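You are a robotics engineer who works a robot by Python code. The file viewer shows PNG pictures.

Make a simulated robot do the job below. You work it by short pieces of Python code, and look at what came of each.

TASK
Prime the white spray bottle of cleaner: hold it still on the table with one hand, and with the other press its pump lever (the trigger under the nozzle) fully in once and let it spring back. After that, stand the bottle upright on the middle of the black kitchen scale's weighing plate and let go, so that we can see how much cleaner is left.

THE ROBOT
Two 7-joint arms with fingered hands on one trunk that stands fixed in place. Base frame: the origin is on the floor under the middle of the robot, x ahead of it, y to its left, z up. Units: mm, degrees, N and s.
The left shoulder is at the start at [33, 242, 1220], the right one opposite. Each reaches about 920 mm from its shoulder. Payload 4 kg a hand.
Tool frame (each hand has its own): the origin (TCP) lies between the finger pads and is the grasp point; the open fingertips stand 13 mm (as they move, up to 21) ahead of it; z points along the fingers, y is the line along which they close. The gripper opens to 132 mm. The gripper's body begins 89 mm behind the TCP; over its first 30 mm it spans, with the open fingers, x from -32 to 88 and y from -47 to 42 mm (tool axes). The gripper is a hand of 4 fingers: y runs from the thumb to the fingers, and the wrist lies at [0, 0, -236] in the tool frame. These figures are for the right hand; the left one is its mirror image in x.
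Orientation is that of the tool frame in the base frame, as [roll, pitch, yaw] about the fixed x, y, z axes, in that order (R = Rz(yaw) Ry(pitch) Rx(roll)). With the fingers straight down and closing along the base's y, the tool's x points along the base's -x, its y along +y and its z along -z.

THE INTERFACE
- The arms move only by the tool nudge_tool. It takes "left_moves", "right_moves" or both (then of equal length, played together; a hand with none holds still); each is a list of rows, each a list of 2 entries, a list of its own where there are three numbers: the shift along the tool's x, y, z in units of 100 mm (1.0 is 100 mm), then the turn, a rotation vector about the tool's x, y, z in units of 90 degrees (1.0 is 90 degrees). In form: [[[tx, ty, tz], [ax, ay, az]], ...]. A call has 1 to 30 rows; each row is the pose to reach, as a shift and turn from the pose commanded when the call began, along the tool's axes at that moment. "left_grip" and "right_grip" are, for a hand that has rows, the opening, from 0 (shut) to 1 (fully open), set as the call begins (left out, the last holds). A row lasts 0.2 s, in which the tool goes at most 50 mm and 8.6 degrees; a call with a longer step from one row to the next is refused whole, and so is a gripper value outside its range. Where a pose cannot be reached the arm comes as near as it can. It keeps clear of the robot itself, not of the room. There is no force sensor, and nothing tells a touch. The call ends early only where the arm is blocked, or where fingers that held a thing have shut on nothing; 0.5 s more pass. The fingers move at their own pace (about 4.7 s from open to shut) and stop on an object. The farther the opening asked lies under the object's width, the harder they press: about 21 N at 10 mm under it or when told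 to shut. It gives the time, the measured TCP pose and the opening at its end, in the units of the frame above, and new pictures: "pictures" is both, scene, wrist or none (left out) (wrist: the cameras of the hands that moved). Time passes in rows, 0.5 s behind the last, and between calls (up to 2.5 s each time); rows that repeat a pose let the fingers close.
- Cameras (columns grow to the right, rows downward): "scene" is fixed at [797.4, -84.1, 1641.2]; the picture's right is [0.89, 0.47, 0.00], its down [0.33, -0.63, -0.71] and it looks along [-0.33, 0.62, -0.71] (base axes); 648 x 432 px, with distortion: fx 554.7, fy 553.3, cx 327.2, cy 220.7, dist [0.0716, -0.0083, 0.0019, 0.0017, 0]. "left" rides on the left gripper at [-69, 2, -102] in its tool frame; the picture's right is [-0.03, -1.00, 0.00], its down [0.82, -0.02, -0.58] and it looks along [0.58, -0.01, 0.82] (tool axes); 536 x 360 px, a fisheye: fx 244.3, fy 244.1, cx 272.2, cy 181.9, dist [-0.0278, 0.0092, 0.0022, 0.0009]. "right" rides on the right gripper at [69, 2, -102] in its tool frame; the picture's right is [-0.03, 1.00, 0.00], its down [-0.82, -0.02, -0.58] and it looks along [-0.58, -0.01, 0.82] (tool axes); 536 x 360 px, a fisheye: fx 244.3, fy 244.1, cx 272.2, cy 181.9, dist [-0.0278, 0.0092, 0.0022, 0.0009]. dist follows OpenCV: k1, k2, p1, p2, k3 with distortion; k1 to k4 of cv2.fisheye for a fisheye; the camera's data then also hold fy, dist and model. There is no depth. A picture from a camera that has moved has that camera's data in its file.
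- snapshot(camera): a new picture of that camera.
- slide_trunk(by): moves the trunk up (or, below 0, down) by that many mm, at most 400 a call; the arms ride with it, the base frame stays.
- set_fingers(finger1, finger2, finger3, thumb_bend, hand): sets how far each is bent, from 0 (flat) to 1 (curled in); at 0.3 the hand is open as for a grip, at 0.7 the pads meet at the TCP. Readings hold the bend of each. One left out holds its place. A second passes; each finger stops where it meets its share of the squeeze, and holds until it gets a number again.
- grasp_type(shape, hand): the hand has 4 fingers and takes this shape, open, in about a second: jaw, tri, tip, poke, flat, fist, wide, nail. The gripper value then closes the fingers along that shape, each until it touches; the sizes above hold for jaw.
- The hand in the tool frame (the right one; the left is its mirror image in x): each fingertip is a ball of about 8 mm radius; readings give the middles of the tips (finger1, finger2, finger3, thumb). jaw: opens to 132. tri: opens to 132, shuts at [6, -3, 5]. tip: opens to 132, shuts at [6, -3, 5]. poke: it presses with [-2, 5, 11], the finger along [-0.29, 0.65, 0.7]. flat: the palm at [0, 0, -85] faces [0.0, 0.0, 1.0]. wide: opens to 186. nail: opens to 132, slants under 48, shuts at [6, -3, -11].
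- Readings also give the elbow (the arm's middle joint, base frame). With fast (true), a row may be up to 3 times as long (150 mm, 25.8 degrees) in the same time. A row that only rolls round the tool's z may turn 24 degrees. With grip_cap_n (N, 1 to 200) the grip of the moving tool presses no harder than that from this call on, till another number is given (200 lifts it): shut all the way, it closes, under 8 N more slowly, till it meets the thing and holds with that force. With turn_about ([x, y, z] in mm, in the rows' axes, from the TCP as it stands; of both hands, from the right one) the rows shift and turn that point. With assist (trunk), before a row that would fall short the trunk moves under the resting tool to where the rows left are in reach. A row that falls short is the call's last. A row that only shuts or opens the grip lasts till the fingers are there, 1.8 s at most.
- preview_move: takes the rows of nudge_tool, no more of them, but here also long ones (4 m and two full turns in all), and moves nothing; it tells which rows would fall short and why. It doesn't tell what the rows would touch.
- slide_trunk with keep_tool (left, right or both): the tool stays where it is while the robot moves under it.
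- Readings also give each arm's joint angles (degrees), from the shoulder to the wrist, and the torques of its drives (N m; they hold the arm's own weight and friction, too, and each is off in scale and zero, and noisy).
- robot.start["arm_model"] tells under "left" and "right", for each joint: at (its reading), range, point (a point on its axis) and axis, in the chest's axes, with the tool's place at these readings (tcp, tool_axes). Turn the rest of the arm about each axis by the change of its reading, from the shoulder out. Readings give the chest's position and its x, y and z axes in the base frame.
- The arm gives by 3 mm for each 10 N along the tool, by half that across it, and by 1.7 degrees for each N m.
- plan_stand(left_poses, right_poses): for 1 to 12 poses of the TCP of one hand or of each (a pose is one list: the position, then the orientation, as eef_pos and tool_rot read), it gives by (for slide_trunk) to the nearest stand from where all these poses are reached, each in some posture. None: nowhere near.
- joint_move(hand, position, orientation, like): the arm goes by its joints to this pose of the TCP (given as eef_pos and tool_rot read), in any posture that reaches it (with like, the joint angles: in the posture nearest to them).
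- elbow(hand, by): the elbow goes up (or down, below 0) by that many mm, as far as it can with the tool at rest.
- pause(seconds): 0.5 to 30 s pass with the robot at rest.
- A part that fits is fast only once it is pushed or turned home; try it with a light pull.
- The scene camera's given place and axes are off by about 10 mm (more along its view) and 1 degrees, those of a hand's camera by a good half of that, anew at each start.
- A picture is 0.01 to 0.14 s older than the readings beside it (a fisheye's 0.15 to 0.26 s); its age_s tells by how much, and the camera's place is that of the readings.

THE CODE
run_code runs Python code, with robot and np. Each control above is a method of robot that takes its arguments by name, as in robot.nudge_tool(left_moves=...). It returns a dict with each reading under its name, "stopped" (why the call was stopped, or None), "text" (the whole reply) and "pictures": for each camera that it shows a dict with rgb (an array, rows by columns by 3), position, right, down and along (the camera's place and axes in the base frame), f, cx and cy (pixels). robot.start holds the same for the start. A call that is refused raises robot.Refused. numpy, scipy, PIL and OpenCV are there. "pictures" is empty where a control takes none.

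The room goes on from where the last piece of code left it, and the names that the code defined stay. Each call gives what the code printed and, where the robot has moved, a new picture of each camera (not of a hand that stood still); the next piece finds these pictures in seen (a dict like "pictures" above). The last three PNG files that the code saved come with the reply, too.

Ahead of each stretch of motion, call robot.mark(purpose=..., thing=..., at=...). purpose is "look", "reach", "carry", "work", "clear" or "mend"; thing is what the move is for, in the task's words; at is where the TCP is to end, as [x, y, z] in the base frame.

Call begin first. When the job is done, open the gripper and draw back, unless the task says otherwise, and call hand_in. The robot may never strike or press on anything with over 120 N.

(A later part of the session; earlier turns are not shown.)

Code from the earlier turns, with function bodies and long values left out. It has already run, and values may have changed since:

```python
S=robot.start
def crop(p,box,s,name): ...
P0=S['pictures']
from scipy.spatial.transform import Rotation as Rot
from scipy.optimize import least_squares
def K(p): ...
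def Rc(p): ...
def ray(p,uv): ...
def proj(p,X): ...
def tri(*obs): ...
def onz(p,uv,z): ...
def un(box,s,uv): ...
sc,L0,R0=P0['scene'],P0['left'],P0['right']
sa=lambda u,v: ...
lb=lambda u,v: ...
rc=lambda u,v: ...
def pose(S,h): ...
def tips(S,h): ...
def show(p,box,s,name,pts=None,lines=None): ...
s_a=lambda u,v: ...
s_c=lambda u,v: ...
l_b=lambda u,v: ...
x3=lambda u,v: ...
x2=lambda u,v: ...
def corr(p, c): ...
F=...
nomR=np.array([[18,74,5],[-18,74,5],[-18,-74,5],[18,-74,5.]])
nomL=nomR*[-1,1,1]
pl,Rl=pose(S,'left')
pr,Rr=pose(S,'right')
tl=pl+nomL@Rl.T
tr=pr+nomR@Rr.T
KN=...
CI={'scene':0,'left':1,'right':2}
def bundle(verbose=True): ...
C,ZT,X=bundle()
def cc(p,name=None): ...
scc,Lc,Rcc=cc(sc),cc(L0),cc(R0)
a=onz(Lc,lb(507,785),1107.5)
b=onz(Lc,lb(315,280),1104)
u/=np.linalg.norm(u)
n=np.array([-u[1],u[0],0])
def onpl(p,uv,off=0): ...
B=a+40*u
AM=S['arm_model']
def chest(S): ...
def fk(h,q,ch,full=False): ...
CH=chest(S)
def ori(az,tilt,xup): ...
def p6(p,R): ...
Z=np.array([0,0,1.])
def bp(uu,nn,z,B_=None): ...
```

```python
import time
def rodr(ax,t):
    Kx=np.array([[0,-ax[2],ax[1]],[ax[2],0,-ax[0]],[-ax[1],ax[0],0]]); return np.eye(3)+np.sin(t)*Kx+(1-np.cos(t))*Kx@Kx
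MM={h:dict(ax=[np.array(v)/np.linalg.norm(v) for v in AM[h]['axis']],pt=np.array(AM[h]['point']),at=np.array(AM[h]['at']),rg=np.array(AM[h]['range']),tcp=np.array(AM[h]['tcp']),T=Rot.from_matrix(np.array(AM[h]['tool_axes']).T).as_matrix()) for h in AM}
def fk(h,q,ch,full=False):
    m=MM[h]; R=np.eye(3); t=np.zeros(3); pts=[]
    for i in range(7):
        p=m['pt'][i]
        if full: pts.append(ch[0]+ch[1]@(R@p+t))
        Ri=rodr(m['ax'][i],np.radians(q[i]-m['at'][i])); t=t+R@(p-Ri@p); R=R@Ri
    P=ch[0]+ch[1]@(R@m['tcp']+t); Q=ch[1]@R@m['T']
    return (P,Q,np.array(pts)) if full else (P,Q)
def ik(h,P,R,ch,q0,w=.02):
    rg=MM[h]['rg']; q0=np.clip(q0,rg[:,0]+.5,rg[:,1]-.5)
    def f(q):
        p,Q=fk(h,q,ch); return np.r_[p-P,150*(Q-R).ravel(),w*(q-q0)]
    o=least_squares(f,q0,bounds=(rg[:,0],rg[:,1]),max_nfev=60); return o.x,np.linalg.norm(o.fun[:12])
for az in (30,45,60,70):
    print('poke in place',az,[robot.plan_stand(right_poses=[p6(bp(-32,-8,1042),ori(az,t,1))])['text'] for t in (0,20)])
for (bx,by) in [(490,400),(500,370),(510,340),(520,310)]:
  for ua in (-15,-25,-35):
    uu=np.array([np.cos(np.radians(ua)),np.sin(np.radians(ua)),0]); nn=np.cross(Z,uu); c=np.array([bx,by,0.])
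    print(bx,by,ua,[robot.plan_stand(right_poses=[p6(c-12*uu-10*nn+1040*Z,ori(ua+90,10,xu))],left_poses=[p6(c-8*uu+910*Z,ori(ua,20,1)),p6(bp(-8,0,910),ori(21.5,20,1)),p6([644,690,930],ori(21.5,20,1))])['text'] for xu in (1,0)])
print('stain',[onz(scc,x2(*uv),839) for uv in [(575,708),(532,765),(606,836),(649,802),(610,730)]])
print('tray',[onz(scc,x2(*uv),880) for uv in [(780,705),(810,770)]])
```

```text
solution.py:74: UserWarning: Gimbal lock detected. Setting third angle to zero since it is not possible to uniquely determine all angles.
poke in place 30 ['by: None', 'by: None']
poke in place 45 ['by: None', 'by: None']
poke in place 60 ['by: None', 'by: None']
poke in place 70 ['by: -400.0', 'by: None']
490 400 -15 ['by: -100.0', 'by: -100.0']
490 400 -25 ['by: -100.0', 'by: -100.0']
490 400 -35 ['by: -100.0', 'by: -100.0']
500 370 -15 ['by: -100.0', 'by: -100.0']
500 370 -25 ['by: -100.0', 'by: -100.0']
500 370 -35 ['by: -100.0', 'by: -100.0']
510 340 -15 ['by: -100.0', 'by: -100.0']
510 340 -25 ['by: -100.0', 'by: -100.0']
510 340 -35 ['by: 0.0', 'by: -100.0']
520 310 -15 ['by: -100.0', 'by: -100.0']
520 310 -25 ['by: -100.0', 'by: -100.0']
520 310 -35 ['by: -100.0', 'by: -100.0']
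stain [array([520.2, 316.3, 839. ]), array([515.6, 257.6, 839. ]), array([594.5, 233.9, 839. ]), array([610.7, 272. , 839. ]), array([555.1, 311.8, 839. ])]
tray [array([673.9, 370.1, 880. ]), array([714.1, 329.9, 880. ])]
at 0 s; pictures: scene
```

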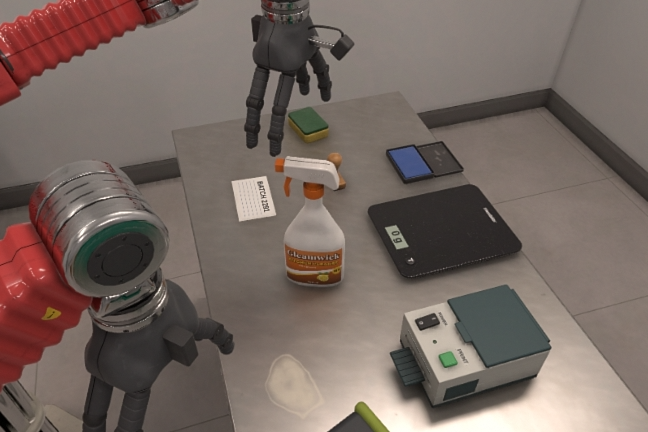

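```python
import warnings; warnings.filterwarnings('ignore')
from scipy.interpolate import PchipInterpolator, CubicSpline
from scipy.spatial.transform import RotationSpline, Slerp
cmd={h:pose(S,h) for h in('left','right')}; last=S
def path(h,wps,vmax=35,wmax=7,N=None,start=None):
    W=[start or cmd[h]]+list(wps); Ps=np.array([w[0] for w in W],float); Rs=Rot.from_matrix([w[1] for w in W])
    d=[max(np.linalg.norm(Ps[i+1]-Ps[i])/vmax,np.degrees((Rs[i].inv()*Rs[i+1]).magnitude())/wmax,1e-3) for i in range(len(W)-1)]
    s=np.r_[0,np.cumsum(d)]
    fp=PchipInterpolator(s,Ps); fr=PchipInterpolator(s,(Rs[0].inv()*Rs).as_rotvec())
    N=N or int(np.ceil(s[-1]))+2
    v=np.minimum(1,np.minimum(np.arange(1,N+1),np.arange(N,0,-1))/3.); t=np.cumsum(v)/v.sum()*s[-1]
    return [(fp(x),(Rs[0]*Rot.from_rotvec(fr(x))).as_matrix()) for x in t]
def rows(h,ps):
    p0,R0_=cmd[h]
    return [[(R0_.T@(p-p0)/100).tolist(),(Rot.from_matrix(R0_.T@R).as_rotvec(degrees=True)/90).tolist()] for p,R in ps]
def steps(h,ps):
    q=[cmd[h]]+ps
    return len(ps),max(np.linalg.norm(q[i+1][0]-q[i][0]) for i in range(len(ps))),max(np.degrees(Rot.from_matrix(q[i][1].T@q[i+1][1]).magnitude()) for i in range(len(ps)))
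def go(left=None,right=None,**kw):
    global last
    if left is not None: kw['left_moves']=rows('left',left)
    if right is not None: kw['right_moves']=rows('right',right)
    r=robot.nudge_tool(**kw); last=r
    for h,ps in(('left',left),('right',right)):
        if ps is not None:
            cmd[h]=ps[-1] if not r['stopped'] else pose(r,h)
            p,R=pose(r,h); print(h,'err',p-ps[-1][0],Rot.from_matrix(R@ps[-1][1].T).as_rotvec(degrees=True))
    print(r['text']); return r
def sim(h,ps,q,ch,every=3):
    for i,(p,R) in enumerate(ps):
        q,e=ik(h,p,R,ch,np.array(q,float))
        if i%every==0 or i==len(ps)-1 or e>1: print(i,p,q,round(e,1),'elb',fk(h,q,ch,True)[2][3])
    return q
TL=18; ZG=903
UA=21.5
pre=[(bp(-95,0,1110),ori(12,52,0)),(bp(-100,0,1000),ori(UA,24,0)),(bp(-85,0,ZG+25),ori(UA,TL,0))]
ps=path('left',pre); print(steps('left',ps))
B2=np.array([495,385,ZT]); UB=-20
def uv_(az): 
    uu=np.array([np.cos(np.radians(az)),np.sin(np.radians(az)),0]); return uu,np.cross(Z,uu)
u2,n2=uv_(UB)
rest=[(bp(-8,0,ZG),ori(UA,TL,0)),(B2-8*u2+(ZG-ZT)*Z,ori(UB,TL,0)),(np.array([645,688,ZG+20.]),ori(36,TL,0))]
q=sim('left',ps+path('left',rest,start=ps[-1]),S['left_joint angles'],CH)
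print(robot.preview_move(left_moves=rows('left',ps+rest))['text'])
pr_=path('right',[(B2-14*u2-100*n2+(1060-ZT)*Z,ori(UB+90,8,0)),(B2-14*u2-10*n2+(1054-ZT)*Z,ori(UB+90,8,0))])
sim('right',pr_,S['right_joint angles'],CH)
print(robot.preview_move(right_moves=rows('right',pr_))['text'])
```

```text
(15, np.float64(31.33397338146682), np.float64(7.428301861278651))
0 [ 443.3  480.9 1175.5] [113.2  73.2 -83.6  95.  -82.1 113.5 -65.6] 0.0 elb [ 154.9  572.5 1268.2]
3 [ 412.7  459.8 1153.6] [112.9  87.1 -82.4 118.4 -87.3  99.2 -53.1] 0.0 elb [  77.3  594.4 1239.7]
6 [ 394.2  447.7 1112.5] [ 110.3  101.4  -87.5  139.4 -105.5   81.3  -40.3] 0.0 elb [  -5.2  595.5 1208.5]
7 [ 392.5  447.  1095.2] [ 106.2  105.2  -89.8  144.  -115.6   74.4  -35. ] 3.5 elb [ -28.1  592.1 1204.7]
8 [ 391.1  446.4 1073.2] [  90.1  107.3  -83.8  144.  -125.3   63.2  -28.8] 24.4 elb [ -42.6  589.5 1226. ]
9 [ 390.   446.  1047.7] [  74.5  108.8  -82.7  144.  -145.2   51.7  -14.7] 40.1 elb [ -46.3  587.4 1249.5]
10 [ 389.4  445.8 1020.3] [ 133.4  122.9 -142.2  144.  -164.    55.4  -30. ] 42.9 elb [ -84.7  550.  1086. ]
11 [389.5 445.8 992.2] [ 144.6  147.  -147.   144.  -162.2   50.7  -56.4] 34.9 elb [-124.2  449.5  977.2]
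12 [394.8 447.9 961.4] [ 140.3  147.  -147.   144.  -164.    47.   -54.2] 37.8 elb [-142.1  449.5  989.9]
13 [400.3 450.1 939.3] [ 138.2  147.  -147.   141.6 -163.5   42.2  -54.8] 48.7 elb [-150.2  449.5  996.3]
14 [403.2 451.2 928. ] [ 137.9  147.  -147.   139.8 -161.9   39.9  -56.4] 54.4 elb [-151.5  449.5  997.4]
15 [416.5 457.7 923.2] [ 140.8  147.  -147.   137.3 -158.3   40.   -60.3] 57.9 elb [-140.2  449.5  988.4]
16 [443.1 468.9 913.6] [ 146.2  147.  -147.   132.3 -151.1   40.4  -68.2] 66.6 elb [-117.5  449.5  973. ]
17 [471.5 478.8 903.8] [ 151.8  147.  -147.   126.9 -143.9   41.3  -76.4] 77.7 elb [-93.  449.5 959.6]
18 [477.4 476.1 903. ] [ 152.8  147.  -147.   125.9 -140.9   41.3  -79.7] 78.9 elb [-88.3 449.5 957.4]
19 [480.  461.6 903. ] [ 153.1  147.  -147.   125.  -132.9   40.2  -88.9] 74.3 elb [-87.  449.5 956.8]
20 [481.5 440.4 903. ] [ 153.8  147.  -147.   123.5 -120.8   40.5 -102.7] 68.2 elb [-83.8 449.5 955.3]
21 [482.7 417.6 903. ] [ 155.4  147.  -147.   121.4 -108.5   43.6 -116.7] 63.9 elb [-76.4 449.5 952.2]
22 [484.2 398.4 903. ] [ 157.5  147.  -147.   119.4 -100.    48.4 -126.6] 63.3 elb [-66.5 449.5 948.3]
23 [486.6 388.3 903. ] [ 159.1  147.  -147.   118.1  -96.4   51.7 -131.1] 65.1 elb [-58.9 449.5 945.6]
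24 [491.  389.6 903.2] [ 160.   147.  -147.   117.4  -96.3   52.4 -131.3] 66.7 elb [-54.5 449.5 944.2]
25 [498.5 397.8 903.8] [ 161.5  147.  -147.   116.   -96.9   52.8 -131.1] 67.1 elb [-47.1 449.5 942. ]
26 [509.  412.6 905. ] [ 163.7  147.  -147.   113.9  -98.    53.  -130.6] 66.4 elb [-36.5 449.5 939.1]
27 [522.3 433.8 906.6] [ 166.5  147.  -147.   111.   -99.8   52.9 -129.7] 65.1 elb [-22.8 449.5 936.1]
28 [538.  461.3 908.7] [ 169.9  147.  -147.   107.4 -102.6   52.5 -128.2] 63.8 elb [ -5.9 449.5 933.3]
29 [555.9 494.9 911. ] [ 170.   147.  -147.   106.  -106.5   47.5 -124.8] 65.1 elb [ -5.4 449.5 933.2]
30 [575.9 534.5 913.7] [ 170.   147.  -147.   104.6 -112.2   41.8 -119.4] 72.8 elb [ -5.4 449.5 933.2]
31 [597.5 580.  916.6] [ 170.   147.  -147.   103.1 -120.1   36.  -111.5] 89.5 elb [ -5.4 449.5 933.2]
32 [620.6 631.2 919.7] [ 170.   144.7 -147.   100.6 -129.1   31.9  -99.9] 115.9 elb [ -3.6 460.8 941.5]
33 [636.8 668.4 921.9] [ 170.   141.5 -147.    98.3 -134.8   30.9  -90.4] 137.9 elb [ -0.7 476.3 954. ]
34 [645. 688. 923.] [ 170.   139.8 -147.    97.1 -137.8   30.7  -85.4] 150.2 elb [  0.8 484.  960.8]
left hand would fall short: row 8, 9, 10, 11, 12, 13, 14, 15, 16, 17, 18 (row 8: joint 4 at its end (1 is at the shoulder); short by 4.0 mm and 1.0 degrees; another posture of the arm reaches the last pose; with assist the robot looks for a place from which the rows are in reach)
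left fingertips at the last pose, as now bent (base frame): [[609.0, 754.0, 940.0], [600.0, 747.0, 906.0], [687.0, 627.0, 906.0], [696.0, 634.0, 940.0]]
0 [ 533.2   78.  1120.3] [  90.2   -3.3  -60.6   69.    74.  -113.3  -24.8] 0.0 elb [ 384.9 -194.6 1218.3]
3 [ 495.2   89.4 1106.4] [ 79.7   9.7 -59.8 104.3  63.3 -97.9 -26.8] 0.0 elb [ 380.5 -275.3 1154.2]
6 [ 468.2  121.  1092.5] [ 69.   17.4 -62.8 120.9  46.6 -76.5 -36.5] 0.0 elb [ 355.  -321.8 1092.6]
9 [ 454.1  168.  1080.4] [ 60.6  18.7 -67.3 121.4  32.9 -54.4 -47.1] 0.0 elb [ 330.6 -328.6 1046. ]
12 [ 448.6  225.4 1069.9] [ 57.   14.  -71.4 113.3  25.4 -37.6 -54.5] 0.0 elb [ 322.7 -299.3 1022. ]
15 [ 447.6  288.7 1060.9] [ 56.    5.4 -73.7 102.7  21.3 -30.1 -57.4] 0.0 elb [ 322.3 -245.6 1013.4]
18 [ 473.5  368.8 1054.7] [ 59.3  -7.3 -75.3  83.8  22.2 -24.  -58.7] 0.0 elb [ 326.7 -167.5 1034.1]
19 [ 478.4  380.4 1054. ] [ 60.1  -9.2 -75.7  80.4  22.8 -22.7 -59. ] 0.0 elb [ 327.  -155.9 1039.7]
every row is in reach
right fingertips at the last pose, as now bent (base frame): [[408.0, 407.0, 1035.0], [410.0, 412.0, 1071.0], [549.0, 362.0, 1071.0], [547.0, 357.0, 1035.0]]
at 0 s; pictures: scene
```

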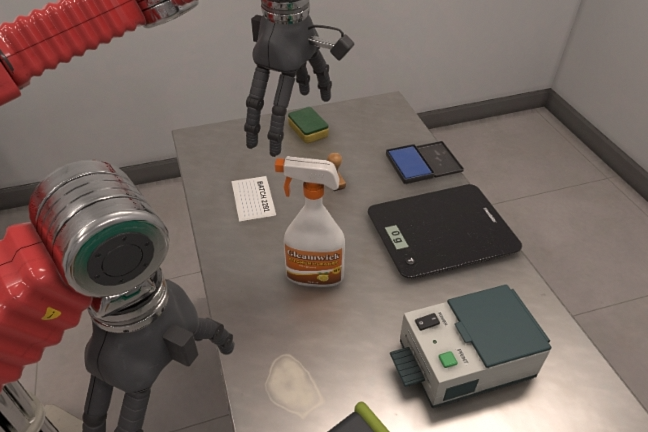

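```python
rng=np.random.default_rng(0)
def family(h,P,R,ch,k=25):
    out=[]; rg=MM[h]['rg']
    for _ in range(k):
        q,e=ik(h,P,R,ch,rng.uniform(rg[:,0],rg[:,1]))
        if e<.5: out.append(q)
    out.sort(key=lambda q:q[2])
    for q in out: print('  ',q,'elb',fk(h,q,ch,True)[2][3])
for nm,(P,R) in zip(['pre','grasp','press','scale'],[pre[-1]]+rest):
    print(nm); family('left',P,R,CH,16)
```

```text
pre
   [  84.8   89.1 -135.8  138.7  147.1   76.4   29.8] elb [  56.8  596.  1193.4]
   [  77.7   89.2 -128.7  138.6  -33.   -76.3 -150.3] elb [  55.9  596.  1193. ]
   [  34.4   89.4  -85.1  138.6  -33.   -76.  -150.8] elb [  53.4  596.  1191.1]
   [  25.4   89.4  -76.1  138.6  -33.   -75.9 -150.9] elb [  52.9  596.  1190.8]
   [-37.1  38.9  12.4 138.6 -22.  -48.5 154.5] elb [-117.7  470.2  992.2]
   [-34.4  29.9  15.3 138.6 164.   45.3 -38.3] elb [-126.2  426.2  960.4]
   [ -18.9   -6.    31.4  138.6 -164.    45.3  -98.3] elb [-73.4 221.9 881.2]
   [ -18.9   -6.1   31.4  138.6 -164.    45.3  -98.4] elb [-73.2 221.5 881.2]
   [ -15.6  -11.    34.7  138.6 -160.1   47.2 -106.7] elb [-53.9 192.6 878.7]
   [ 170.    90.9  139.6  138.6  -33.1  -75.6 -151.4] elb [  50.3  596.  1188.9]
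grasp
   [-23.2  58.2  -3.2 124.9 155.4  52.1  -5.1] elb [ -21.8  542.3 1036.8]
   [-23.4  55.8  -1.6 124.8 -23.9 -51.1 172. ] elb [ -27.5  534.8 1026.7]
   [-23.4  55.8  -1.6 124.8 -23.9 -51.  172. ] elb [ -27.6  534.8 1026.7]
   [-21.9  38.1   8.2 124.9 164.   44.5 -32.2] elb [-54.6 464.5 956.2]
   [ -65.5  114.     9.6  124.9  -23.9  -77.3 -128.7] elb [ 182.3  563.7 1245.9]
   [-16.   16.3  19.3 124.8  -0.3 -40.9 112.4] elb [-47.8 351.6 891.1]
   [  -5.8   -4.6   32.6  124.9 -164.    44.4 -104.4] elb [  5.6 230.9 865.5]
   [  -5.7   -4.7   32.7  124.9 -164.    44.5 -104.5] elb [  5.9 230.3 865.5]
   [  11.2  -23.    52.   124.9 -154.2   54.2 -137.1] elb [100.6 127.  890.5]
   [ 81.9 -23.  128.  124.9  18.3 -84.2 -25.9] elb [ 358.4  127.  1137.2]
press
   [ 102.8   86.4 -147.   116.9  106.8   28.6   58. ] elb [  75.7  594.7 1200.4]
   [  97.    86.9 -140.7  116.8  -73.3  -28.  -122.3] elb [  73.2  594.8 1198.1]
   [  65.5   87.9 -108.1  116.8  -73.2  -26.2 -123.5] elb [  66.1  595.1 1191.2]
   [ 53.4  88.  -95.8 116.9 106.9  25.8  56.2] elb [  64.4  595.1 1189.4]
   [ 50.3  88.  -92.5 116.9 106.9  25.7  56. ] elb [  63.9  595.1 1189. ]
   [ -29.1   64.4    4.4  116.9 -164.     4.4  -49. ] elb [ -20.4  562.8 1075.2]
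   [-25.5  50.4  11.2 116.8  70.7 -16.7  67.5] elb [ -45.2  519.  1010.4]
   [-18.2  30.9  20.6 116.9  72.4 -37.4  52.5] elb [-47.  433.8 931. ]
   [ -5.4   7.6  34.9 116.9  65.4 -63.8  39.5] elb [  8.4 307.3 871. ]
   [   9.6   -8.6   50.7  116.8 -124.2   84.5 -152.5] elb [ 94.  213.3 870.7]
   [102.4   9.6 146.5 116.9 139.3 103.5 104.9] elb [ 378.3  318.6 1251.3]
   [102.9  10.3 147.  116.9 138.7 103.  104.2] elb [ 377.2  322.5 1253.7]
   [102.9  10.3 147.  116.9 138.7 102.9 104.2] elb [ 377.1  322.6 1253.8]
scale
   [  98.7   61.9 -141.8   75.1   -5.3  -42.5 -134.1] elb [ 218.2  545.6 1213.7]
   [ 29.8  60.3 -33.5  75.1  -7.4 -38.3 172. ] elb [ 142.2  541.4 1061.4]
   [ 29.8  60.3 -33.5  75.1  -7.4 -38.3 172. ] elb [ 142.2  541.4 1061.3]
   [ 26.1  22.9  24.8  75.1  -1.4 -34.5 101. ] elb [185.3 392.5 935.7]
   [ 40.8   5.3  53.3  75.1   4.1 -35.1  57.6] elb [262.6 299.8 954.5]
   [ 47.    1.4  63.1  75.1   5.5 -35.8  43.9] elb [288.9 278.9 975.8]
   [ 54.2  -1.5  73.8  75.1   6.6 -36.7  29.9] elb [ 315.1  263.4 1004.7]
   [ 74.1  -2.1 102.5  75.1   7.5 -39.4  -5. ] elb [ 366.5  259.9 1098.9]
   [ 88.1   3.9 123.6  75.1   6.5 -41.5 -30.3] elb [ 381.5  292.5 1173.4]
at 0 s; pictures: none, as the robot has not moved
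```

```python
def handpts(h,gap=132):
    s=1 if h=='right' else -1; P=[]
    t=gap/2+8
    for x in(18,-18):
        for y in(1,-1):
            A=np.array([x,30*y,-95.]);M=np.array([x,(t*.6+28)*y,-25.]);T=np.array([x,t*y,6.])
            for f in np.linspace(0,1,6): P.append([*(A+(M-A)*f),12])
            for f in (.5,1): P.append([*(M+(T-M)*f),9])
    for y in(-20,20): P.append([0,y,-115,34])
    P+=[[0,0,-150,38],[0,0,-185,42],[0,0,-236,62],[72*s,0,-108,22],[-38*s,0,-140,18]]
    return np.array(P)
def bottlepts(B_,az):
    uu,nn=uv_(az); P=[]
    for z in np.arange(0,235,8):
        a_=np.interp(z,[0,105,175,235],[53,53,14,16]); b_=np.interp(z,[0,105,175,235],[29,29,14,16])
        for t in np.arange(0,6.28,.3): P.append([a_*np.cos(t),b_*np.sin(t),z])
    for x in np.arange(-58,42,7):
        for y in(-12,12):
            for z in(238,252,268): P.append([x,y,z])
    for z in range(192,240,6): P.append([-45,0,z])
    P=np.array(P); return B_+P[:,:1]*uu+P[:,1:2]*nn+P[:,2:]*Z
BP=bottlepts(B,UA)
def clear(h,p,R,BP,gap=132):
    H=handpts(h,gap); W=p+H[:,:3]@R.T
    return round(float((np.linalg.norm(W[:,None]-BP[None],axis=2)-H[:,3:]).min())),round(float((W[:,2]-H[:,3]).min()-ZT))
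def azt(R): z=R[:,2]; return np.array([np.degrees(np.arctan2(z[1],z[0])),-np.degrees(np.arcsin(z[2]))])
q0=np.array(S['left_joint angles'])
PRE=(bp(-95,0,ZG+25),ori(UA-5,TL,0))
q1,e=ik('left',*PRE,CH,np.array([70,89,-121,138,-33,-76,-150.])); print(q1,e)
for f in np.linspace(0,1,15):
    q=q0+(q1-q0)*f; p,R,J=fk('left',q,CH,True); print(round(f,2),p,azt(R),clear('left',p,R,BP),q,'cam dir',-R[:,0])
```

```text
[  69.    93.3 -121.6  138.9  -38.6  -69.3 -149.7] 0.009692077589500471
0.0 [ 446.4  483.8 1177.7] [-160.1   89.5] (67, 324) [113.2  71.6 -83.8  92.1 -82.  115.2 -67.4] cam dir [ 1. -0. -0.]
0.07 [ 472.8  450.6 1137.9] [-51.5  81.7] (17, 275) [110.   73.2 -86.5  95.4 -78.9 102.  -73.3] cam dir [ 1.  -0.1  0.1]
0.14 [ 492.4  415.  1103.2] [-54.4  73.1] (-6, 232) [106.9  74.7 -89.2  98.8 -75.8  88.8 -79.2] cam dir [ 0.9 -0.2  0.2]
0.21 [ 505.8  379.2 1074.2] [-56.1  64.3] (10, 196) [103.7  76.3 -91.9 102.1 -72.7  75.7 -85. ] cam dir [ 0.9 -0.3  0.4]
0.29 [ 514.2  345.9 1051.4] [-56.6  55.4] (27, 168) [100.6  77.8 -94.6 105.5 -69.6  62.5 -90.9] cam dir [ 0.8 -0.3  0.5]
0.36 [ 519.1  317.5 1034.4] [-55.7  46.6] (26, 147) [ 97.4  79.4 -97.3 108.8 -66.5  49.3 -96.8] cam dir [ 0.8 -0.3  0.6]
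0.43 [ 521.4  296.4 1022.1] [-53.3  38.3] (4, 132) [  94.3   80.9 -100.   112.2  -63.4   36.1 -102.7] cam dir [ 0.7 -0.2  0.7]
0.5 [ 522.   284.2 1012.8] [-49.4  30.8] (-10, 122) [  91.1   82.5 -102.7  115.5  -60.3   23.  -108.5] cam dir [ 0.6 -0.1  0.8]
0.57 [ 520.7  282.1 1004.8] [-43.9  24.4] (8, 114) [  87.9   84.  -105.4  118.8  -57.2    9.8 -114.4] cam dir [ 0.5 -0.   0.8]
0.64 [516.8 290.6 996.1] [-36.8  19.4] (36, 107) [  84.8   85.6 -108.1  122.2  -54.1   -3.4 -120.3] cam dir [0.5 0.1 0.9]
0.71 [508.5 309.  985.4] [-28.3  16.1] (58, 97) [  81.6   87.1 -110.8  125.5  -51.   -16.6 -126.2] cam dir [0.4 0.1 0.9]
0.79 [494.  336.2 972.1] [-18.6  14.5] (32, 87) [  78.5   88.7 -113.5  128.9  -47.9  -29.7 -132. ] cam dir [0.3 0.2 0.9]
0.86 [471.  370.1 956.8] [-7.7 14.7] (-3, 75) [  75.3   90.2 -116.2  132.2  -44.8  -42.9 -137.9] cam dir [0.3 0.2 0.9]
0.93 [437.9 408.2 941.2] [ 4. 16.] (-5, 66) [  72.1   91.8 -118.9  135.6  -41.7  -56.1 -143.8] cam dir [0.3 0.1 1. ]
1.0 [393.9 447.5 928. ] [16.5 18. ] (56, 61) [  69.    93.3 -121.6  138.9  -38.6  -69.3 -149.7] cam dir [0.3 0.1 1. ]
at 0 s; pictures: none, as the robot has not moved
```

```python
from scipy.spatial import cKDTree
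tree=cKDTree(BP); HL=handpts('left')
PRE=(bp(-80,0,ZG+20),ori(UA,TL,0))
q1,e=ik('left',*PRE,CH,np.array([70,89,-121,138,-33,-76,-150.])); print(q1,e)
ts=np.linspace(0,1,21); Bas=np.array([np.sin(np.pi*k*ts) for k in(1,2,3)]).T
def qpath(v,ts=ts): return q0+np.outer(ts,q1-q0)+np.array([np.sin(np.pi*k*ts) for k in(1,2,3)]).T@v.reshape(3,7)
def cost(v):
    Q=qpath(v); PR=[fk('left',q,CH) for q in Q]; r=[]
    P=np.array([p for p,R in PR]); Rm=np.array([R for p,R in PR])
    r+=list(np.diff(P,axis=0).ravel()/35); r+=list(np.diff(Rm,axis=0).ravel()/(.12*1.414)); r+=list(np.diff(Q,axis=0).ravel()/12)
    for (p,R),q in zip(PR,Q):
        d=tree.query(p+HL[:,:3]@R.T)[0]-HL[:,3]; r.append(np.linalg.norm(np.maximum(0,42-d))/4); r.append(max(0,q[3]-139))
    return np.array(r)
v0=np.zeros((3,7)); v0[0,3]=22; v0[1,3]=8
t=time.time(); o=least_squares(cost,v0.ravel(),max_nfev=40); print(time.time()-t,o.cost)
vopt=o.x
for q in qpath(vopt):
    p,R=fk('left',q,CH); print(p,azt(R),clear('left',p,R,BP),q)
def resample(dense,N,vmax=45,wmax=8):
    d=[max(np.linalg.norm(dense[i+1][0]-dense[i][0])/vmax,np.degrees(Rot.from_matrix(dense[i][1].T@dense[i+1][1]).magnitude())/wmax) for i in range(len(dense)-1)]
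    s=np.r_[0,np.cumsum(d)]; v=np.minimum(1,np.minimum(np.arange(1,N+1),np.arange(N,0,-1))/2.); t=np.cumsum(v)/v.sum()*s[-1]
    return [dense[int(np.argmin(abs(s-x)))] for x in t]
dense=[fk('left',q,CH) for q in qpath(vopt,np.linspace(0,1,1000))]
dense=[(p,Rot.from_matrix(R).as_matrix()) for p,R in dense]
psA=resample(dense,24); print(steps('left',psA))
print(robot.preview_move(left_moves=rows('left',psA+rest))['text'])
```

```text
[  70.    88.4 -121.   137.3  -32.9  -76.  -149.8] 0.00938108554225538
1.769207239151001 26.389713555343434
[ 446.4  483.8 1177.7] [-160.1   89.5] (67, 324) [113.2  71.6 -83.8  92.1 -82.  115.2 -67.4]
[ 458.6  453.4 1181. ] [-28.2  82.5] (63, 321) [114.3  72.9 -84.1  96.8 -79.6 107.8 -67.8]
[ 466.2  422.5 1183.9] [-32.7  75.3] (51, 318) [115.1  74.5 -84.5 101.6 -77.2 100.3 -68.5]
[ 469.   393.8 1183.4] [-37.3  68.3] (45, 313) [115.2  76.8 -85.1 106.3 -75.   92.4 -69.9]
[ 467.8  369.1 1177.7] [-41.7  61.6] (42, 302) [114.5  79.9 -85.9 110.9 -72.9  84.  -72.3]
[ 463.8  349.3 1166. ] [-45.3  55. ] (47, 286) [112.8  83.7 -87.1 115.4 -71.   75.1 -75.7]
[ 458.   334.5 1148.3] [-47.8  48.6] (44, 264) [110.1  88.  -88.8 119.7 -69.4  65.5 -80.2]
[ 451.   324.3 1125.6] [-48.8  42.4] (42, 238) [106.3  92.7 -91.2 123.7 -68.2  55.2 -85.5]
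[ 443.   318.3 1098.9] [-48.3  36.7] (42, 210) [101.7  97.1 -94.3 127.3 -67.4  44.3 -91.6]
[ 433.7  315.9 1069.6] [-46.2  31.7] (42, 179) [ 96.6 100.9 -98.1 130.5 -66.9  32.7 -98.2]
[ 422.8  316.8 1039.2] [-42.7  27.7] (47, 149) [  91.1  103.9 -102.5  133.2  -66.7   20.8 -104.8]
[ 410.4  320.6 1009.6] [-38.2  24.7] (61, 120) [  85.7  105.7 -107.3  135.4  -66.4    8.7 -111.4]
[397.  327.  982.1] [-32.7  22.7] (57, 94) [  80.6  106.3 -112.1  137.   -66.    -3.4 -117.6]
[384.2 336.  958.1] [-26.7  21.7] (47, 72) [  76.1  105.7 -116.7  138.1  -65.1  -15.1 -123.4]
[373.7 347.6 938.4] [-20.3  21.2] (43, 54) [  72.5  104.2 -120.5  138.8  -63.4  -26.2 -128.5]
[367.5 361.8 923.7] [-13.6  21. ] (41, 42) [  69.9  102.  -123.4  139.1  -60.7  -36.6 -133.1]
[367.1 378.3 914.1] [-6.7 20.8] (42, 36) [  68.3   99.4 -125.   139.1  -57.   -46.  -137.1]
[372.7 396.6 910. ] [ 0.3 20.3] (42, 35) [  67.7   96.6 -125.4  138.8  -52.1  -54.5 -140.7]
[383.1 415.9 910.9] [ 7.4 19.5] (43, 39) [  68.    93.8 -124.7  138.4  -46.3  -62.1 -143.9]
[395.9 435.1 915.9] [14.5 18.6] (48, 46) [  68.8   91.1 -123.1  137.9  -39.8  -69.2 -146.9]
[407.8 453.  923. ] [21.5 18. ] (53, 56) [  70.    88.4 -121.   137.3  -32.9  -76.  -149.8]
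(24, np.float64(32.62307249764749), np.float64(5.896066903549951))
every row is in reach
left fingertips at the last pose, as now bent (base frame): [[609.0, 754.0, 940.0], [600.0, 747.0, 906.0], [687.0, 627.0, 906.0], [696.0, 634.0, 940.0]]
at 0 s; pictures: scene
```

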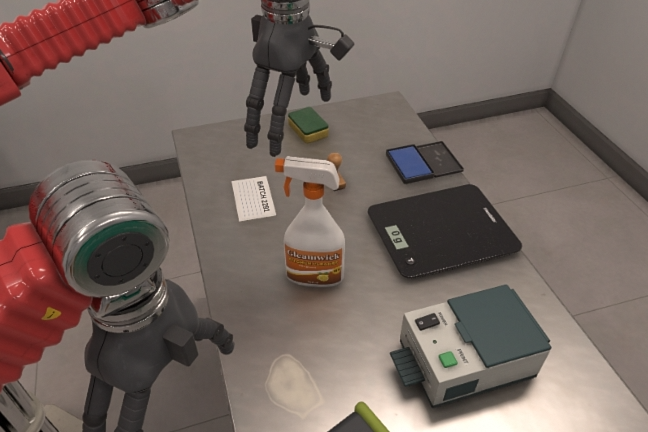

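```python
dense2=[(np.array([p[0],p[1],max(p[2],ZG+20)]),R) for p,R in dense]
psA=resample(dense2,22); psA[-1]=PRE; print(steps('left',psA))
pv=robot.preview_move(left_moves=rows('left',psA+rest))['text']; print(pv)
assert pv.startswith('every')
robot.mark(purpose='reach',thing='white spray bottle',at=bp(-8,0,ZG).tolist())
r1=go(left=psA)
```

```text
(22, np.float64(35.69232234865835), np.float64(6.423511343883386))
every row is in reach
left fingertips at the last pose, as now bent (base frame): [[609.0, 754.0, 940.0], [600.0, 747.0, 906.0], [687.0, 627.0, 906.0], [696.0, 634.0, 940.0]]
left err [ 0.1 -0.   1.2] [-0.2 -0.2  0. ]
time: 5.8
left_eef_pos: [407.9, 453.0, 924.2]
left_tool_rot: [-179.2, 72.1, -157.7]
left_finger_gap: 131.9
left_shape: jaw
left_bend: [0.3, 0.3, 0.3, 0.3]
left_fingertips: [[-17.8, 74.0, 5.2], [17.6, 74.9, 5.0], [17.9, -73.4, 5.7], [-17.7, -74.1, 4.8]]
left_joint angles: [61.2, 88.8, -112.0, 137.7, -33.0, -75.9, -149.9]
left_joint torques: [3.82, 10.19, 6.24, 3.41, -0.8, -0.7, 0.03]
left_elbow: [56.9, 593.9, 1191.2]
right_eef_pos: [538.5, 78.0, 1122.3]
right_tool_rot: [179.9, -0.1, -180.0]
right_finger_gap: 131.9
right_shape: jaw
right_bend: [0.3, 0.3, 0.3, 0.3]
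right_fingertips: [[18.4, 74.1, 4.3], [-17.5, 74.0, 4.8], [-16.9, -73.4, 4.4], [18.2, -74.3, 5.1]]
right_joint angles: [91.8, -5.8, -60.9, 62.5, 74.6, -115.1, -25.4]
right_joint torques: [26.99, 0.12, 6.55, 1.88, 0.06, 0.13, 0.01]
right_elbow: [383.1, -182.5, 1225.9]
left joints allow a turn about the tool's z of: [20.0, -320.0]
trunk travel left (down, up): [-446.0, 309.0]
chest position: [14.0, 0.5, 1218.5]
chest axes: [[0.9988, 0.0, -0.0499], [0.0, 1.0, -0.0001], [0.0499, 0.0001, 0.9988]]
at 6 s; pictures: scene, left
```

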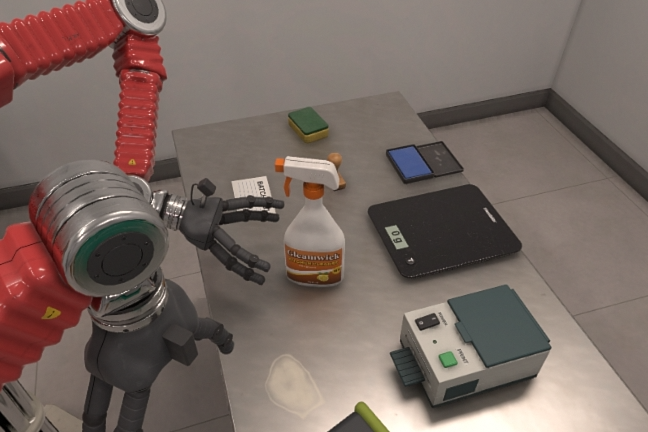

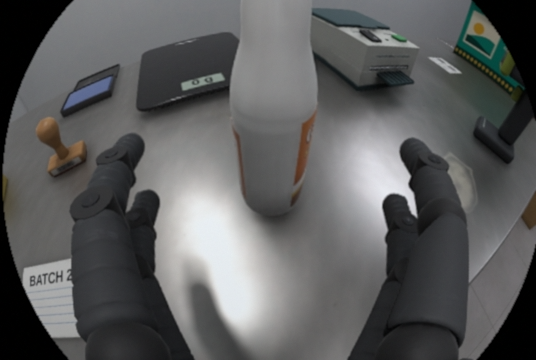

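```python
L1=seen['left']; L1['name']='left'; S1=seen['scene']; S1['name']='scene'
def rings(B_,az,spec=((3,52,29),(100,52,29),(180,13.5,13.5),(205,16,16),(222,16,16)),e=2.5):
    uu,nn=uv_(az); t=np.linspace(0,2*np.pi,60); out=[]
    for z,a_,b_ in spec:
        k=2/e if a_!=b_ else 1
        out.append(B_+np.outer(a_*np.sign(np.cos(t))*abs(np.cos(t))**k,uu)+np.outer(b_*np.sign(np.sin(t))*abs(np.sin(t))**k,nn)+z*Z)
    return out
show(cc(L1),(0,0,536,360),3,'a.png',np.r_[tips(r1,'left'),[X[k] for k in ('cTR','cBR','cBL','d1','d2','d3','d4','btn','ball','logo')]],rings(B,UA))
show(cc(S1),(150,130,400,310),5,'b.png',tips(r1,'left'),rings(B,UA))
show(L1,(120,20,260,120),8,'c.png')
```

```text
at 6 s; pictures: a.png, b.png, c.png
```

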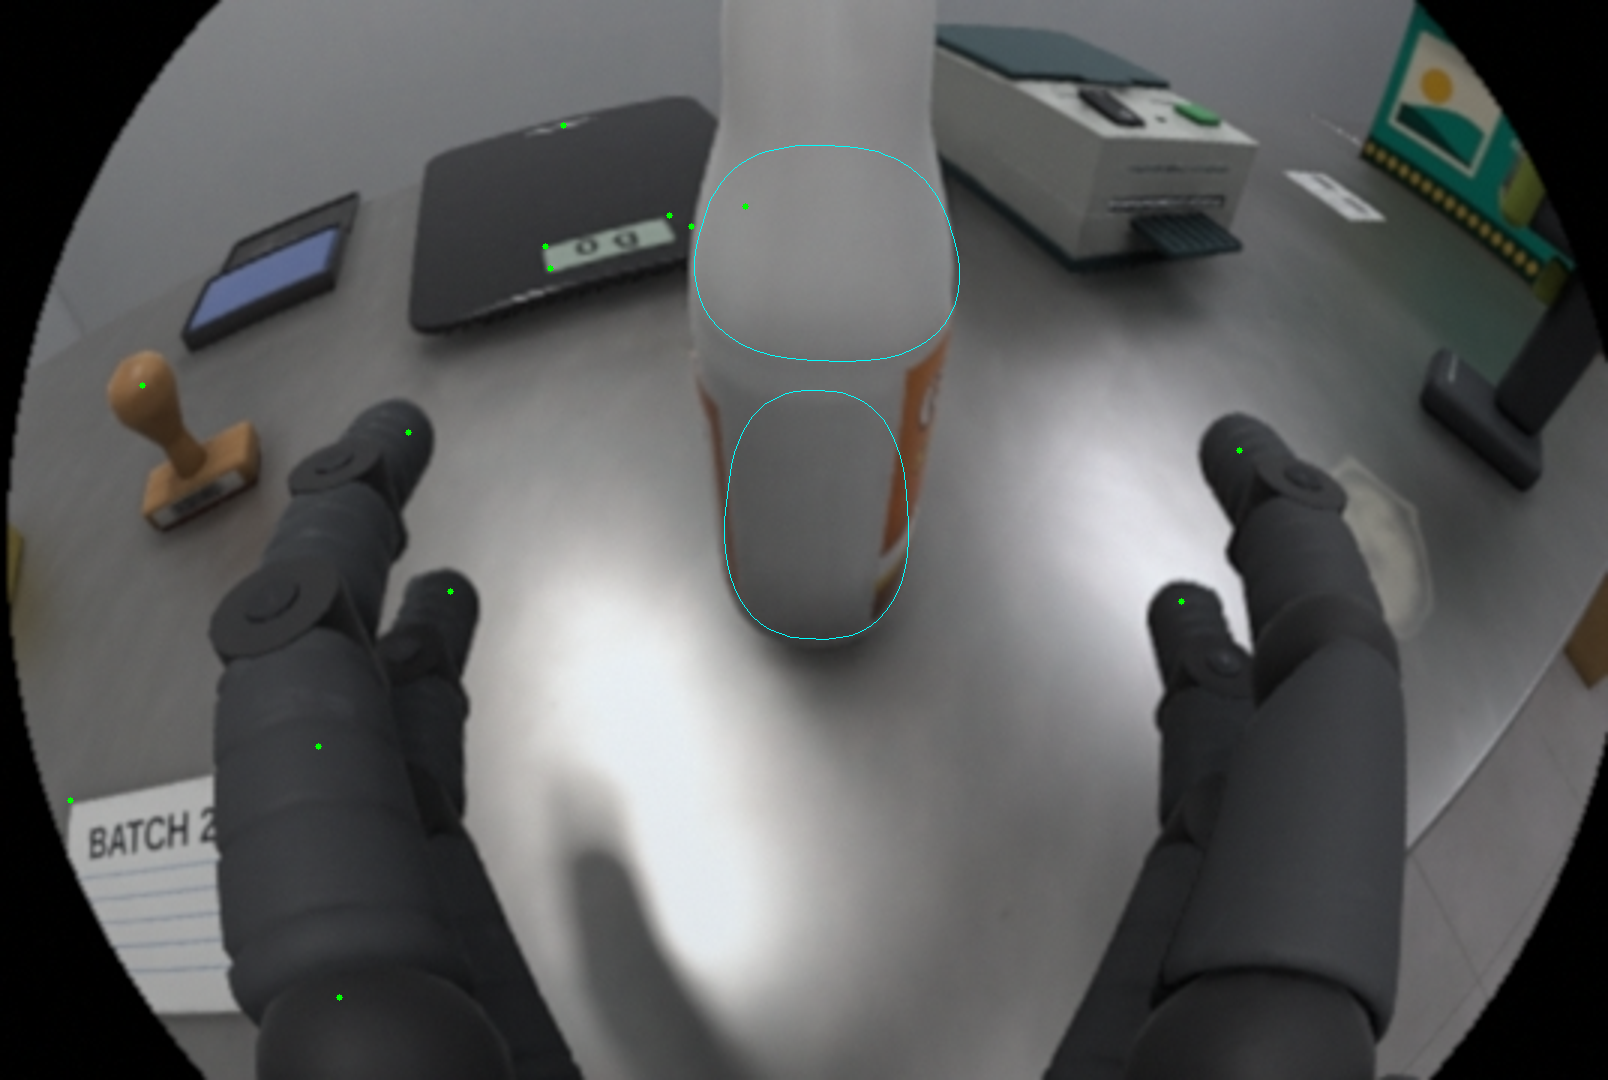

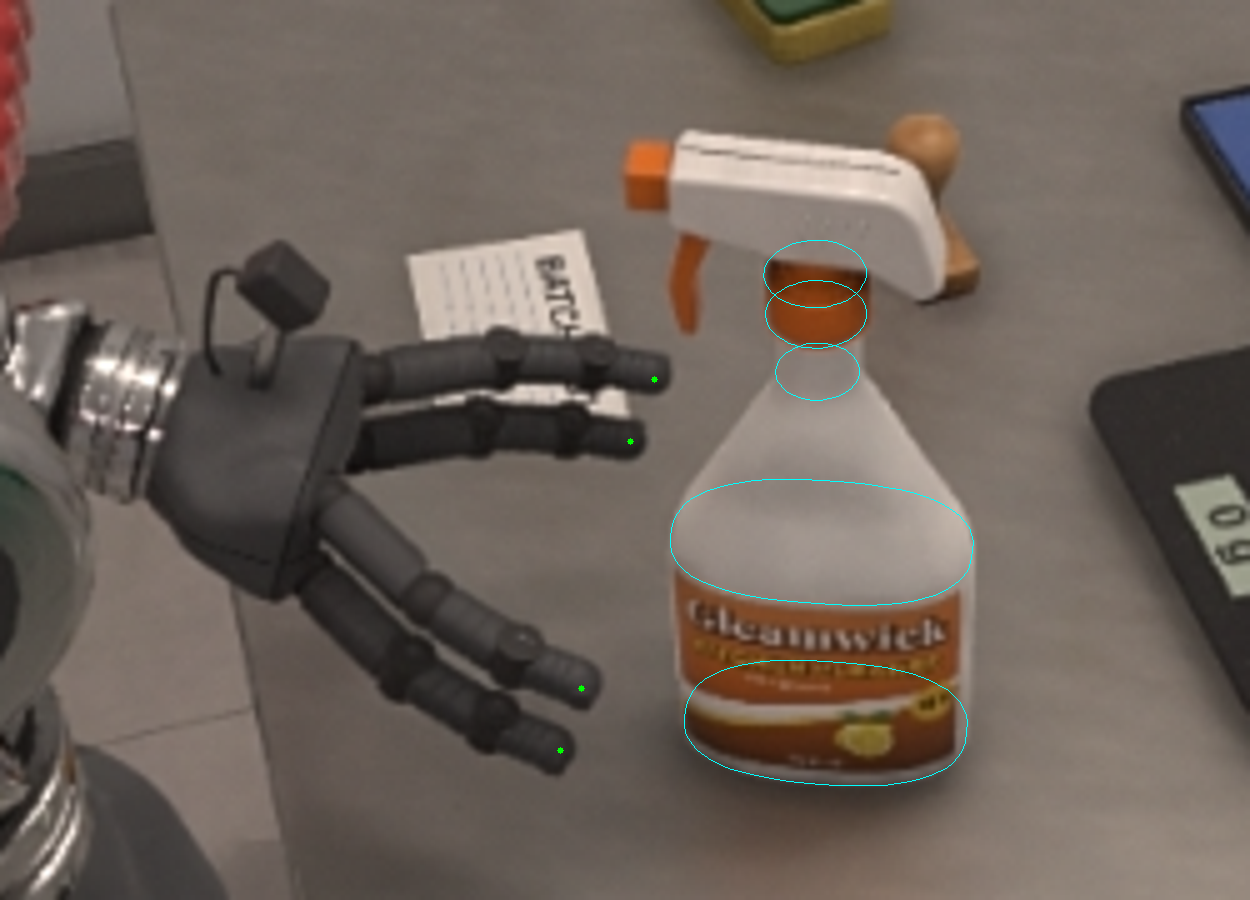

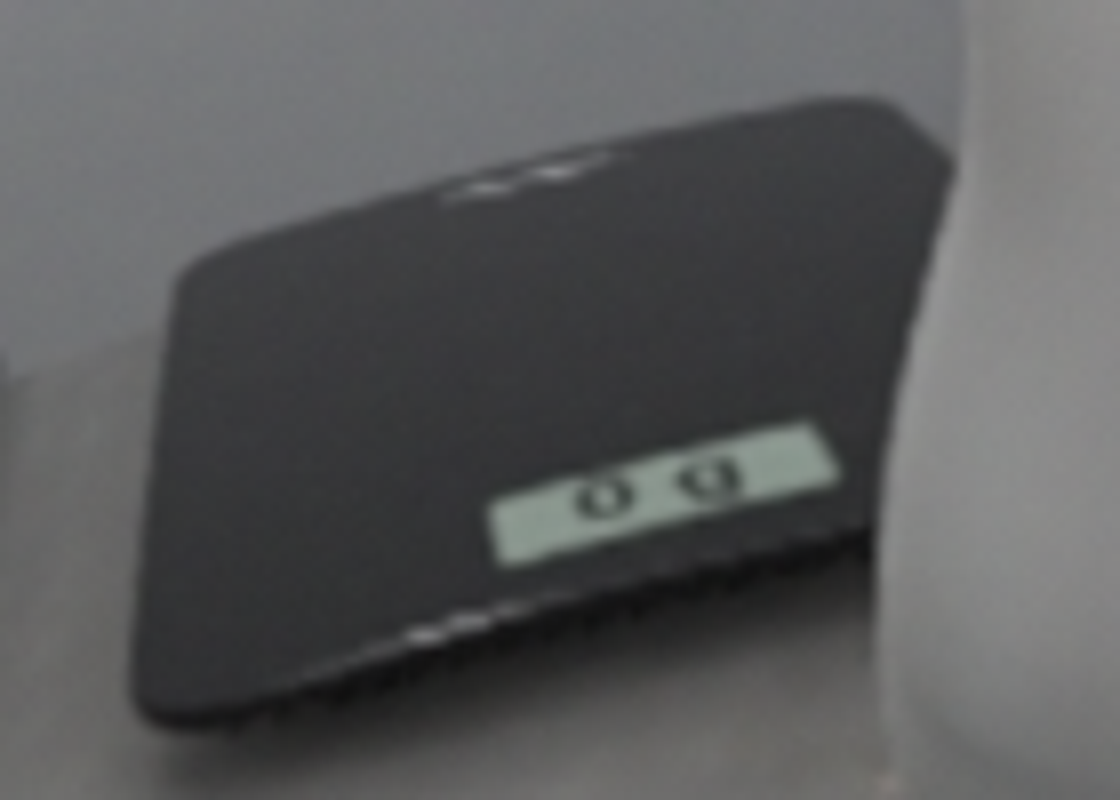

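```python
c8=lambda u,v:un((120,20),8,(u,v)); b5=lambda u,v:un((150,130),5,(u,v))
F['d1'][1].append((L1,c8(500,570)));F['d2'][1].append((L1,c8(486,502)));F['d3'][1].append((L1,c8(811,419)));F['d4'][1].append((L1,c8(843,482)))
F['logo'][1].append((L1,c8(535,177)));F['ball'][1].append((L1,x3(142,387)));F['cTR'][1].append((L1,x3(69,803)))
F['p1'][1].append((L1,x3(189,334)));F['p3'][1].append((L1,x3(336,226)));F['p4'][1].append((L1,x3(329,269)))
F['lab']=(0,[(sc,sa(272,683)),(L1,x3(906,371))])
p_,R_=pose(r1,'left'); t1=p_+nomL@R_.T
KN+=[(S1,t1[0],b5(652,373),.6),(S1,t1[1],b5(628,438),.6),(S1,t1[2],b5(555,751),.6),(S1,t1[3],b5(579,684),.6)]
C,ZT,X=bundle()
scc,Lc,L1c=cc(sc),cc(L0),cc(L1)
lr=X['lab']; ll=onz(L1c,x3(717,406),lr[2]); lback=onz(scc,sa(613,709),lr[2]); print(lr,ll,lback)
d=ll-lr; print(np.degrees(np.arctan2(d[1],d[0]))-90); d=lback-lr; print(np.degrees(np.arctan2(d[1],d[0])),(ll+lback)/2)
a=X['lf'];b=X['lb'];d=b-a;print(np.degrees(np.arctan2(d[1],d[0])), a+40*u)
```

```text
[[0.96, 7.83, 1.7, 0.0, 0.44, 0.22], [-2.74, -3.04, 3.51, 0.06, 0.02, 0.06], [4.05, 4.63, 2.32, -0.02, 0.2, -0.11]] 837.7926932527677 24.94993277440992
cTR [252.9 682.  837.7] [array([-0.3, -0.3]), array([0., 0.]), array([ 0.2, -0.2])]
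cBR [337.8 585.3 837.8] [array([0.1, 0.2]), array([-0. ,  0.2])]
cBL [280.6 535.3 837.8] [array([ 0., -0.]), array([0., 0.])]
cTL [195.8 631.7 837.8] [array([-0.1, -0. ]), array([-0.1, -0.1])]
p1 [462.7 877.5 844.5] [array([0.3, 0.5]), array([-0. ,  0.6]), array([-0. , -0.2])]
p2 [505.7 920.  846.3] [array([-0.,  0.]), array([-0.1, -0. ])]
p3 [576.3 849.  847.7] [array([-0.4,  0. ]), array([-0.6, -0.2]), array([0.2, 0.1])]
p4 [533.4 804.4 847.8] [array([0. , 0.2]), array([ 0.3, -0.6]), array([-1.4, -0.1])]
ball [393.9 737.3 896.3] [array([-0.1,  0. ]), array([-0. , -0.1]), array([-0.1,  0. ])]
d1 [553.  642.6 851.9] [array([0.1, 0. ]), array([-0.2,  0.1]), array([-0.3, -0.3]), array([ 0.1, -0.2])]
d2 [570.1 659.  853.1] [array([-0. , -0.2]), array([-0.1,  0.5]), array([-0.2,  0.5]), array([0.3, 0.1])]
d3 [613.6 615.8 853.1] [array([ 0. , -0.4]), array([0.1, 0.2]), array([0.2, 0.3])]
d4 [597.1 599.4 851.7] [array([0.4, 0. ]), array([ 0.2, -1.2]), array([ 0.1, -0.1])]
btn [629.6 581.9 855.2] [array([0. , 0.1]), array([ 0.1, -0. ])]
logo [725.4 771.8 851.3] [array([-0. , -0.1]), array([0.3, 0.2]), array([0.2, 0.3])]
lemon [510.1 462.6 867.7] [array([-0. , -0.2]), array([-0.2,  0.1])]
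lf [ 445.2  467.8 1107.5] [array([-0.1, -0. ]), array([-0., -0.])]
lb [ 506.4  492.2 1103.1] [array([-0.4, -0. ]), array([-0.1, -0.2])]
st1 [596.  234.  837.8] [array([0. , 0.1]), array([-0.1,  0.1])]
st2 [611.7 271.9 837.9] [array([-0.3,  0.1]), array([-0.3, -0.3])]
tc1 [-33.1 721.2 837.7] [array([ 0.3, -0.2]), array([0.4, 0.3])]
tc2 [ 382.6 1135.4  837.8] [array([-0.5, -0.5]), array([-0. , -0.8])]
lab [443.2 451.4 933.8] [array([-0.,  0.]), array([-0., -0.])]
[array([-0.5,  0.6]), array([ 0.3, -1. ]), array([-0.1, -0.3]), array([0.4, 1.7]), array([0.4, 1.6]), array([ 0.1, -0.2]), array([-0.6, -1.3]), array([0.4, 0.4]), array([0. , 0.5]), array([0.4, 0.3]), array([ 0.8, -0.6]), array([-0.2, -0.8]), array([-0.8,  0.4]), array([0.3, 0.6]), array([0.3, 0.6]), array([ 0.1, -0.4]), array([0.4, 0.2])]
[443.2 451.4 933.8] [420.6 478.7 933.8] [533.9 487.2 933.8]
39.59779606097629
21.557067913483273 [477.3 483.  933.8]
21.759346682824678 [ 482.4  482.4 1107.5]
at 6 s; pictures: none, as the robot has not moved
```

```python
B=np.array([482.2,482.9,ZT]); B2[2]=ZT; TL=16; ZG=898
G=(bp(-9,0,ZG),ori(UA,TL,0))
ps=path('left',[G],vmax=22); print(steps('left',ps))
robot.mark(purpose='reach',thing='white spray bottle',at=G[0].tolist())
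r=go(left=ps,left_grip=0.62)
if not r['stopped']:
    r2=go(left=[G],left_grip=0.0)
```

```text
(6, np.float64(18.854473627580262), np.float64(0.4999999999999999))
left err [-1.4 -0.6  1.9] [-0.2  0.2  0. ]
time: 7.5
left_eef_pos: [472.4, 479.0, 899.9]
left_tool_rot: [-179.7, 73.8, -158.2]
left_finger_gap: 81.6
left_shape: jaw
left_bend: [0.45, 0.45, 0.45, 0.46]
left_fingertips: [[-17.5, 49.5, 6.0], [18.4, 48.5, 5.0], [17.9, -48.6, 5.6], [-18.1, -48.4, 6.1]]
left_joint angles: [62.2, 82.4, -108.6, 124.2, -30.7, -69.5, -147.1]
left_joint torques: [5.84, 10.65, 7.1, 2.85, -0.6, -0.61, 0.06]
left_elbow: [91.4, 590.0, 1172.6]
right_eef_pos: [538.7, 77.9, 1122.3]
right_tool_rot: [179.9, -0.1, -180.0]
right_finger_gap: 131.9
right_shape: jaw
right_bend: [0.3, 0.3, 0.3, 0.3]
right_fingertips: [[18.4, 74.1, 4.3], [-17.5, 74.0, 4.8], [-16.9, -73.4, 4.4], [18.2, -74.3, 5.1]]
right_joint angles: [91.8, -5.8, -60.9, 62.5, 74.6, -115.1, -25.4]
right_joint torques: [27.33, -0.25, 6.5, 1.49, 0.04, 0.13, 0.01]
right_elbow: [383.1, -182.5, 1225.9]
left joints allow a turn about the tool's z of: [20.0, -320.0]
trunk travel left (down, up): [-446.0, 309.0]
chest position: [14.0, 0.5, 1218.5]
chest axes: [[0.9988, 0.0, -0.05], [0.0, 1.0, -0.0001], [0.05, 0.0001, 0.9988]]
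left err [-1.  -0.8  1.9] [-0.2  0.3  0. ]
time: 9.5
left_eef_pos: [472.8, 478.8, 899.9]
left_tool_rot: [-179.8, 73.7, -158.3]
left_finger_gap: 51.1
left_shape: jaw
left_bend: [0.56, 0.56, 0.54, 0.54]
left_fingertips: [[-17.9, 32.4, 4.1], [18.0, 32.1, 5.2], [17.7, -33.6, 4.3], [-18.3, -34.0, 5.0]]
left_joint angles: [62.2, 82.3, -108.6, 124.2, -30.6, -69.5, -147.2]
left_joint torques: [5.33, 10.76, 6.42, 1.95, -0.56, -0.96, 0.04]
left_elbow: [91.4, 590.0, 1172.6]
right_eef_pos: [538.8, 77.9, 1122.2]
right_tool_rot: [179.9, -0.1, -180.0]
right_finger_gap: 131.9
right_shape: jaw
right_bend: [0.3, 0.3, 0.3, 0.3]
right_fingertips: [[18.4, 74.1, 4.3], [-17.5, 74.0, 4.8], [-16.9, -73.4, 4.4], [18.2, -74.3, 5.1]]
right_joint angles: [91.8, -5.8, -60.9, 62.5, 74.6, -115.1, -25.4]
right_joint torques: [27.25, 0.35, 6.44, 1.86, 0.04, 0.14, 0.0]
right_elbow: [383.1, -182.5, 1225.9]
left joints allow a turn about the tool's z of: [20.0, -320.0]
trunk travel left (down, up): [-446.0, 309.0]
chest position: [14.3, 0.4, 1218.5]
chest axes: [[0.9987, 0.0, -0.0502], [0.0, 1.0, 0.0], [0.0502, 0.0, 0.9987]]
at 10 s; pictures: scene, left
```

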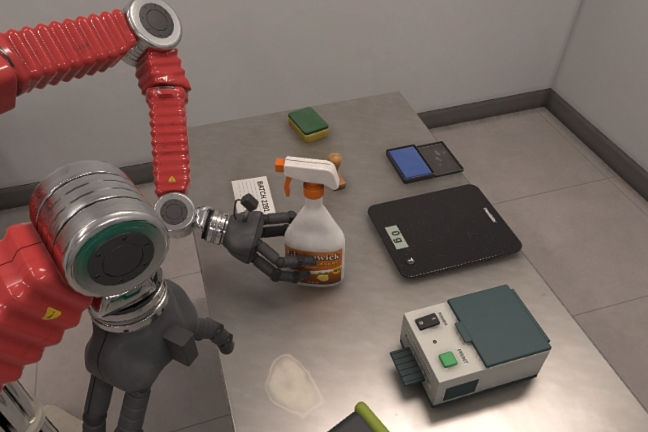

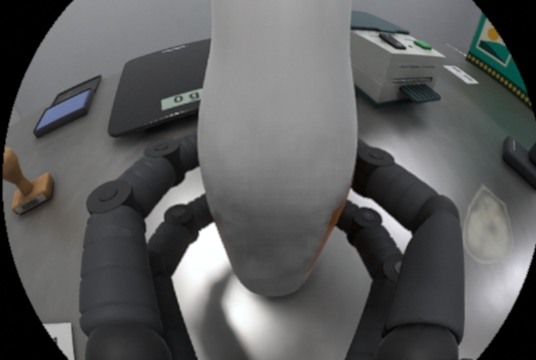

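```python
L2=seen['left'];L2['name']='left'; S2=seen['scene'];S2['name']='scene'
def lpose(Bc,az,dz=0):
    uu,nn=uv_(az); return (Bc-9*uu+(ZG-ZT+dz)*Z,ori(az,TL,0))
ps=path('left',[lpose(B,UA,18),lpose((B+B2)/2,(UA+UB)/2,24),lpose(B2,UB,12)],vmax=14,wmax=5); print(steps('left',ps))
print(robot.preview_move(left_moves=rows('left',ps))['text'])
robot.mark(purpose='carry',thing='white spray bottle',at=lpose(B2,UB)[0].tolist())
r3=go(left=ps)
```

```text
(12, np.float64(13.95843311509025), np.float64(6.26959348289891))
every row is in reach
left fingertips at the last pose, as now bent (base frame): [[506.0, 414.0, 927.0], [496.0, 418.0, 893.0], [474.0, 356.0, 893.0], [483.0, 352.0, 927.0]]
left err [-0.6 -1.4 -0.2] [0.2 0.1 0.3]
time: 12.5
left_eef_pos: [485.9, 386.7, 909.8]
left_tool_rot: [179.6, 73.8, 159.9]
left_finger_gap: 51.1
left_shape: jaw
left_bend: [0.56, 0.56, 0.54, 0.54]
left_fingertips: [[-17.9, 32.4, 4.1], [18.0, 32.1, 5.2], [17.7, -33.6, 4.3], [-18.3, -34.0, 5.0]]
left_joint angles: [62.0, 88.5, -104.9, 117.6, -74.9, -28.2, -122.5]
left_joint torques: [8.28, 12.59, 12.01, 3.08, -0.77, -2.71, 0.14]
left_elbow: [60.7, 593.0, 1192.9]
right_eef_pos: [539.2, 78.2, 1122.0]
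right_tool_rot: [179.9, -0.1, -180.0]
right_finger_gap: 131.9
right_shape: jaw
right_bend: [0.3, 0.3, 0.3, 0.3]
right_fingertips: [[18.4, 74.1, 4.3], [-17.5, 74.0, 4.8], [-16.9, -73.4, 4.4], [18.2, -74.3, 5.1]]
right_joint angles: [91.8, -5.8, -60.9, 62.5, 74.6, -115.1, -25.4]
right_joint torques: [27.23, 0.24, 6.56, 1.75, 0.04, 0.15, 0.01]
right_elbow: [383.1, -182.5, 1225.9]
left joints allow a turn about the tool's z of: [50.0, -290.0]
trunk travel left (down, up): [-446.0, 309.0]
chest position: [14.6, 0.8, 1218.5]
chest axes: [[0.9987, 0.0, -0.0505], [0.0, 1.0, -0.0004], [0.0505, 0.0004, 0.9987]]
at 12 s; pictures: scene, left
```

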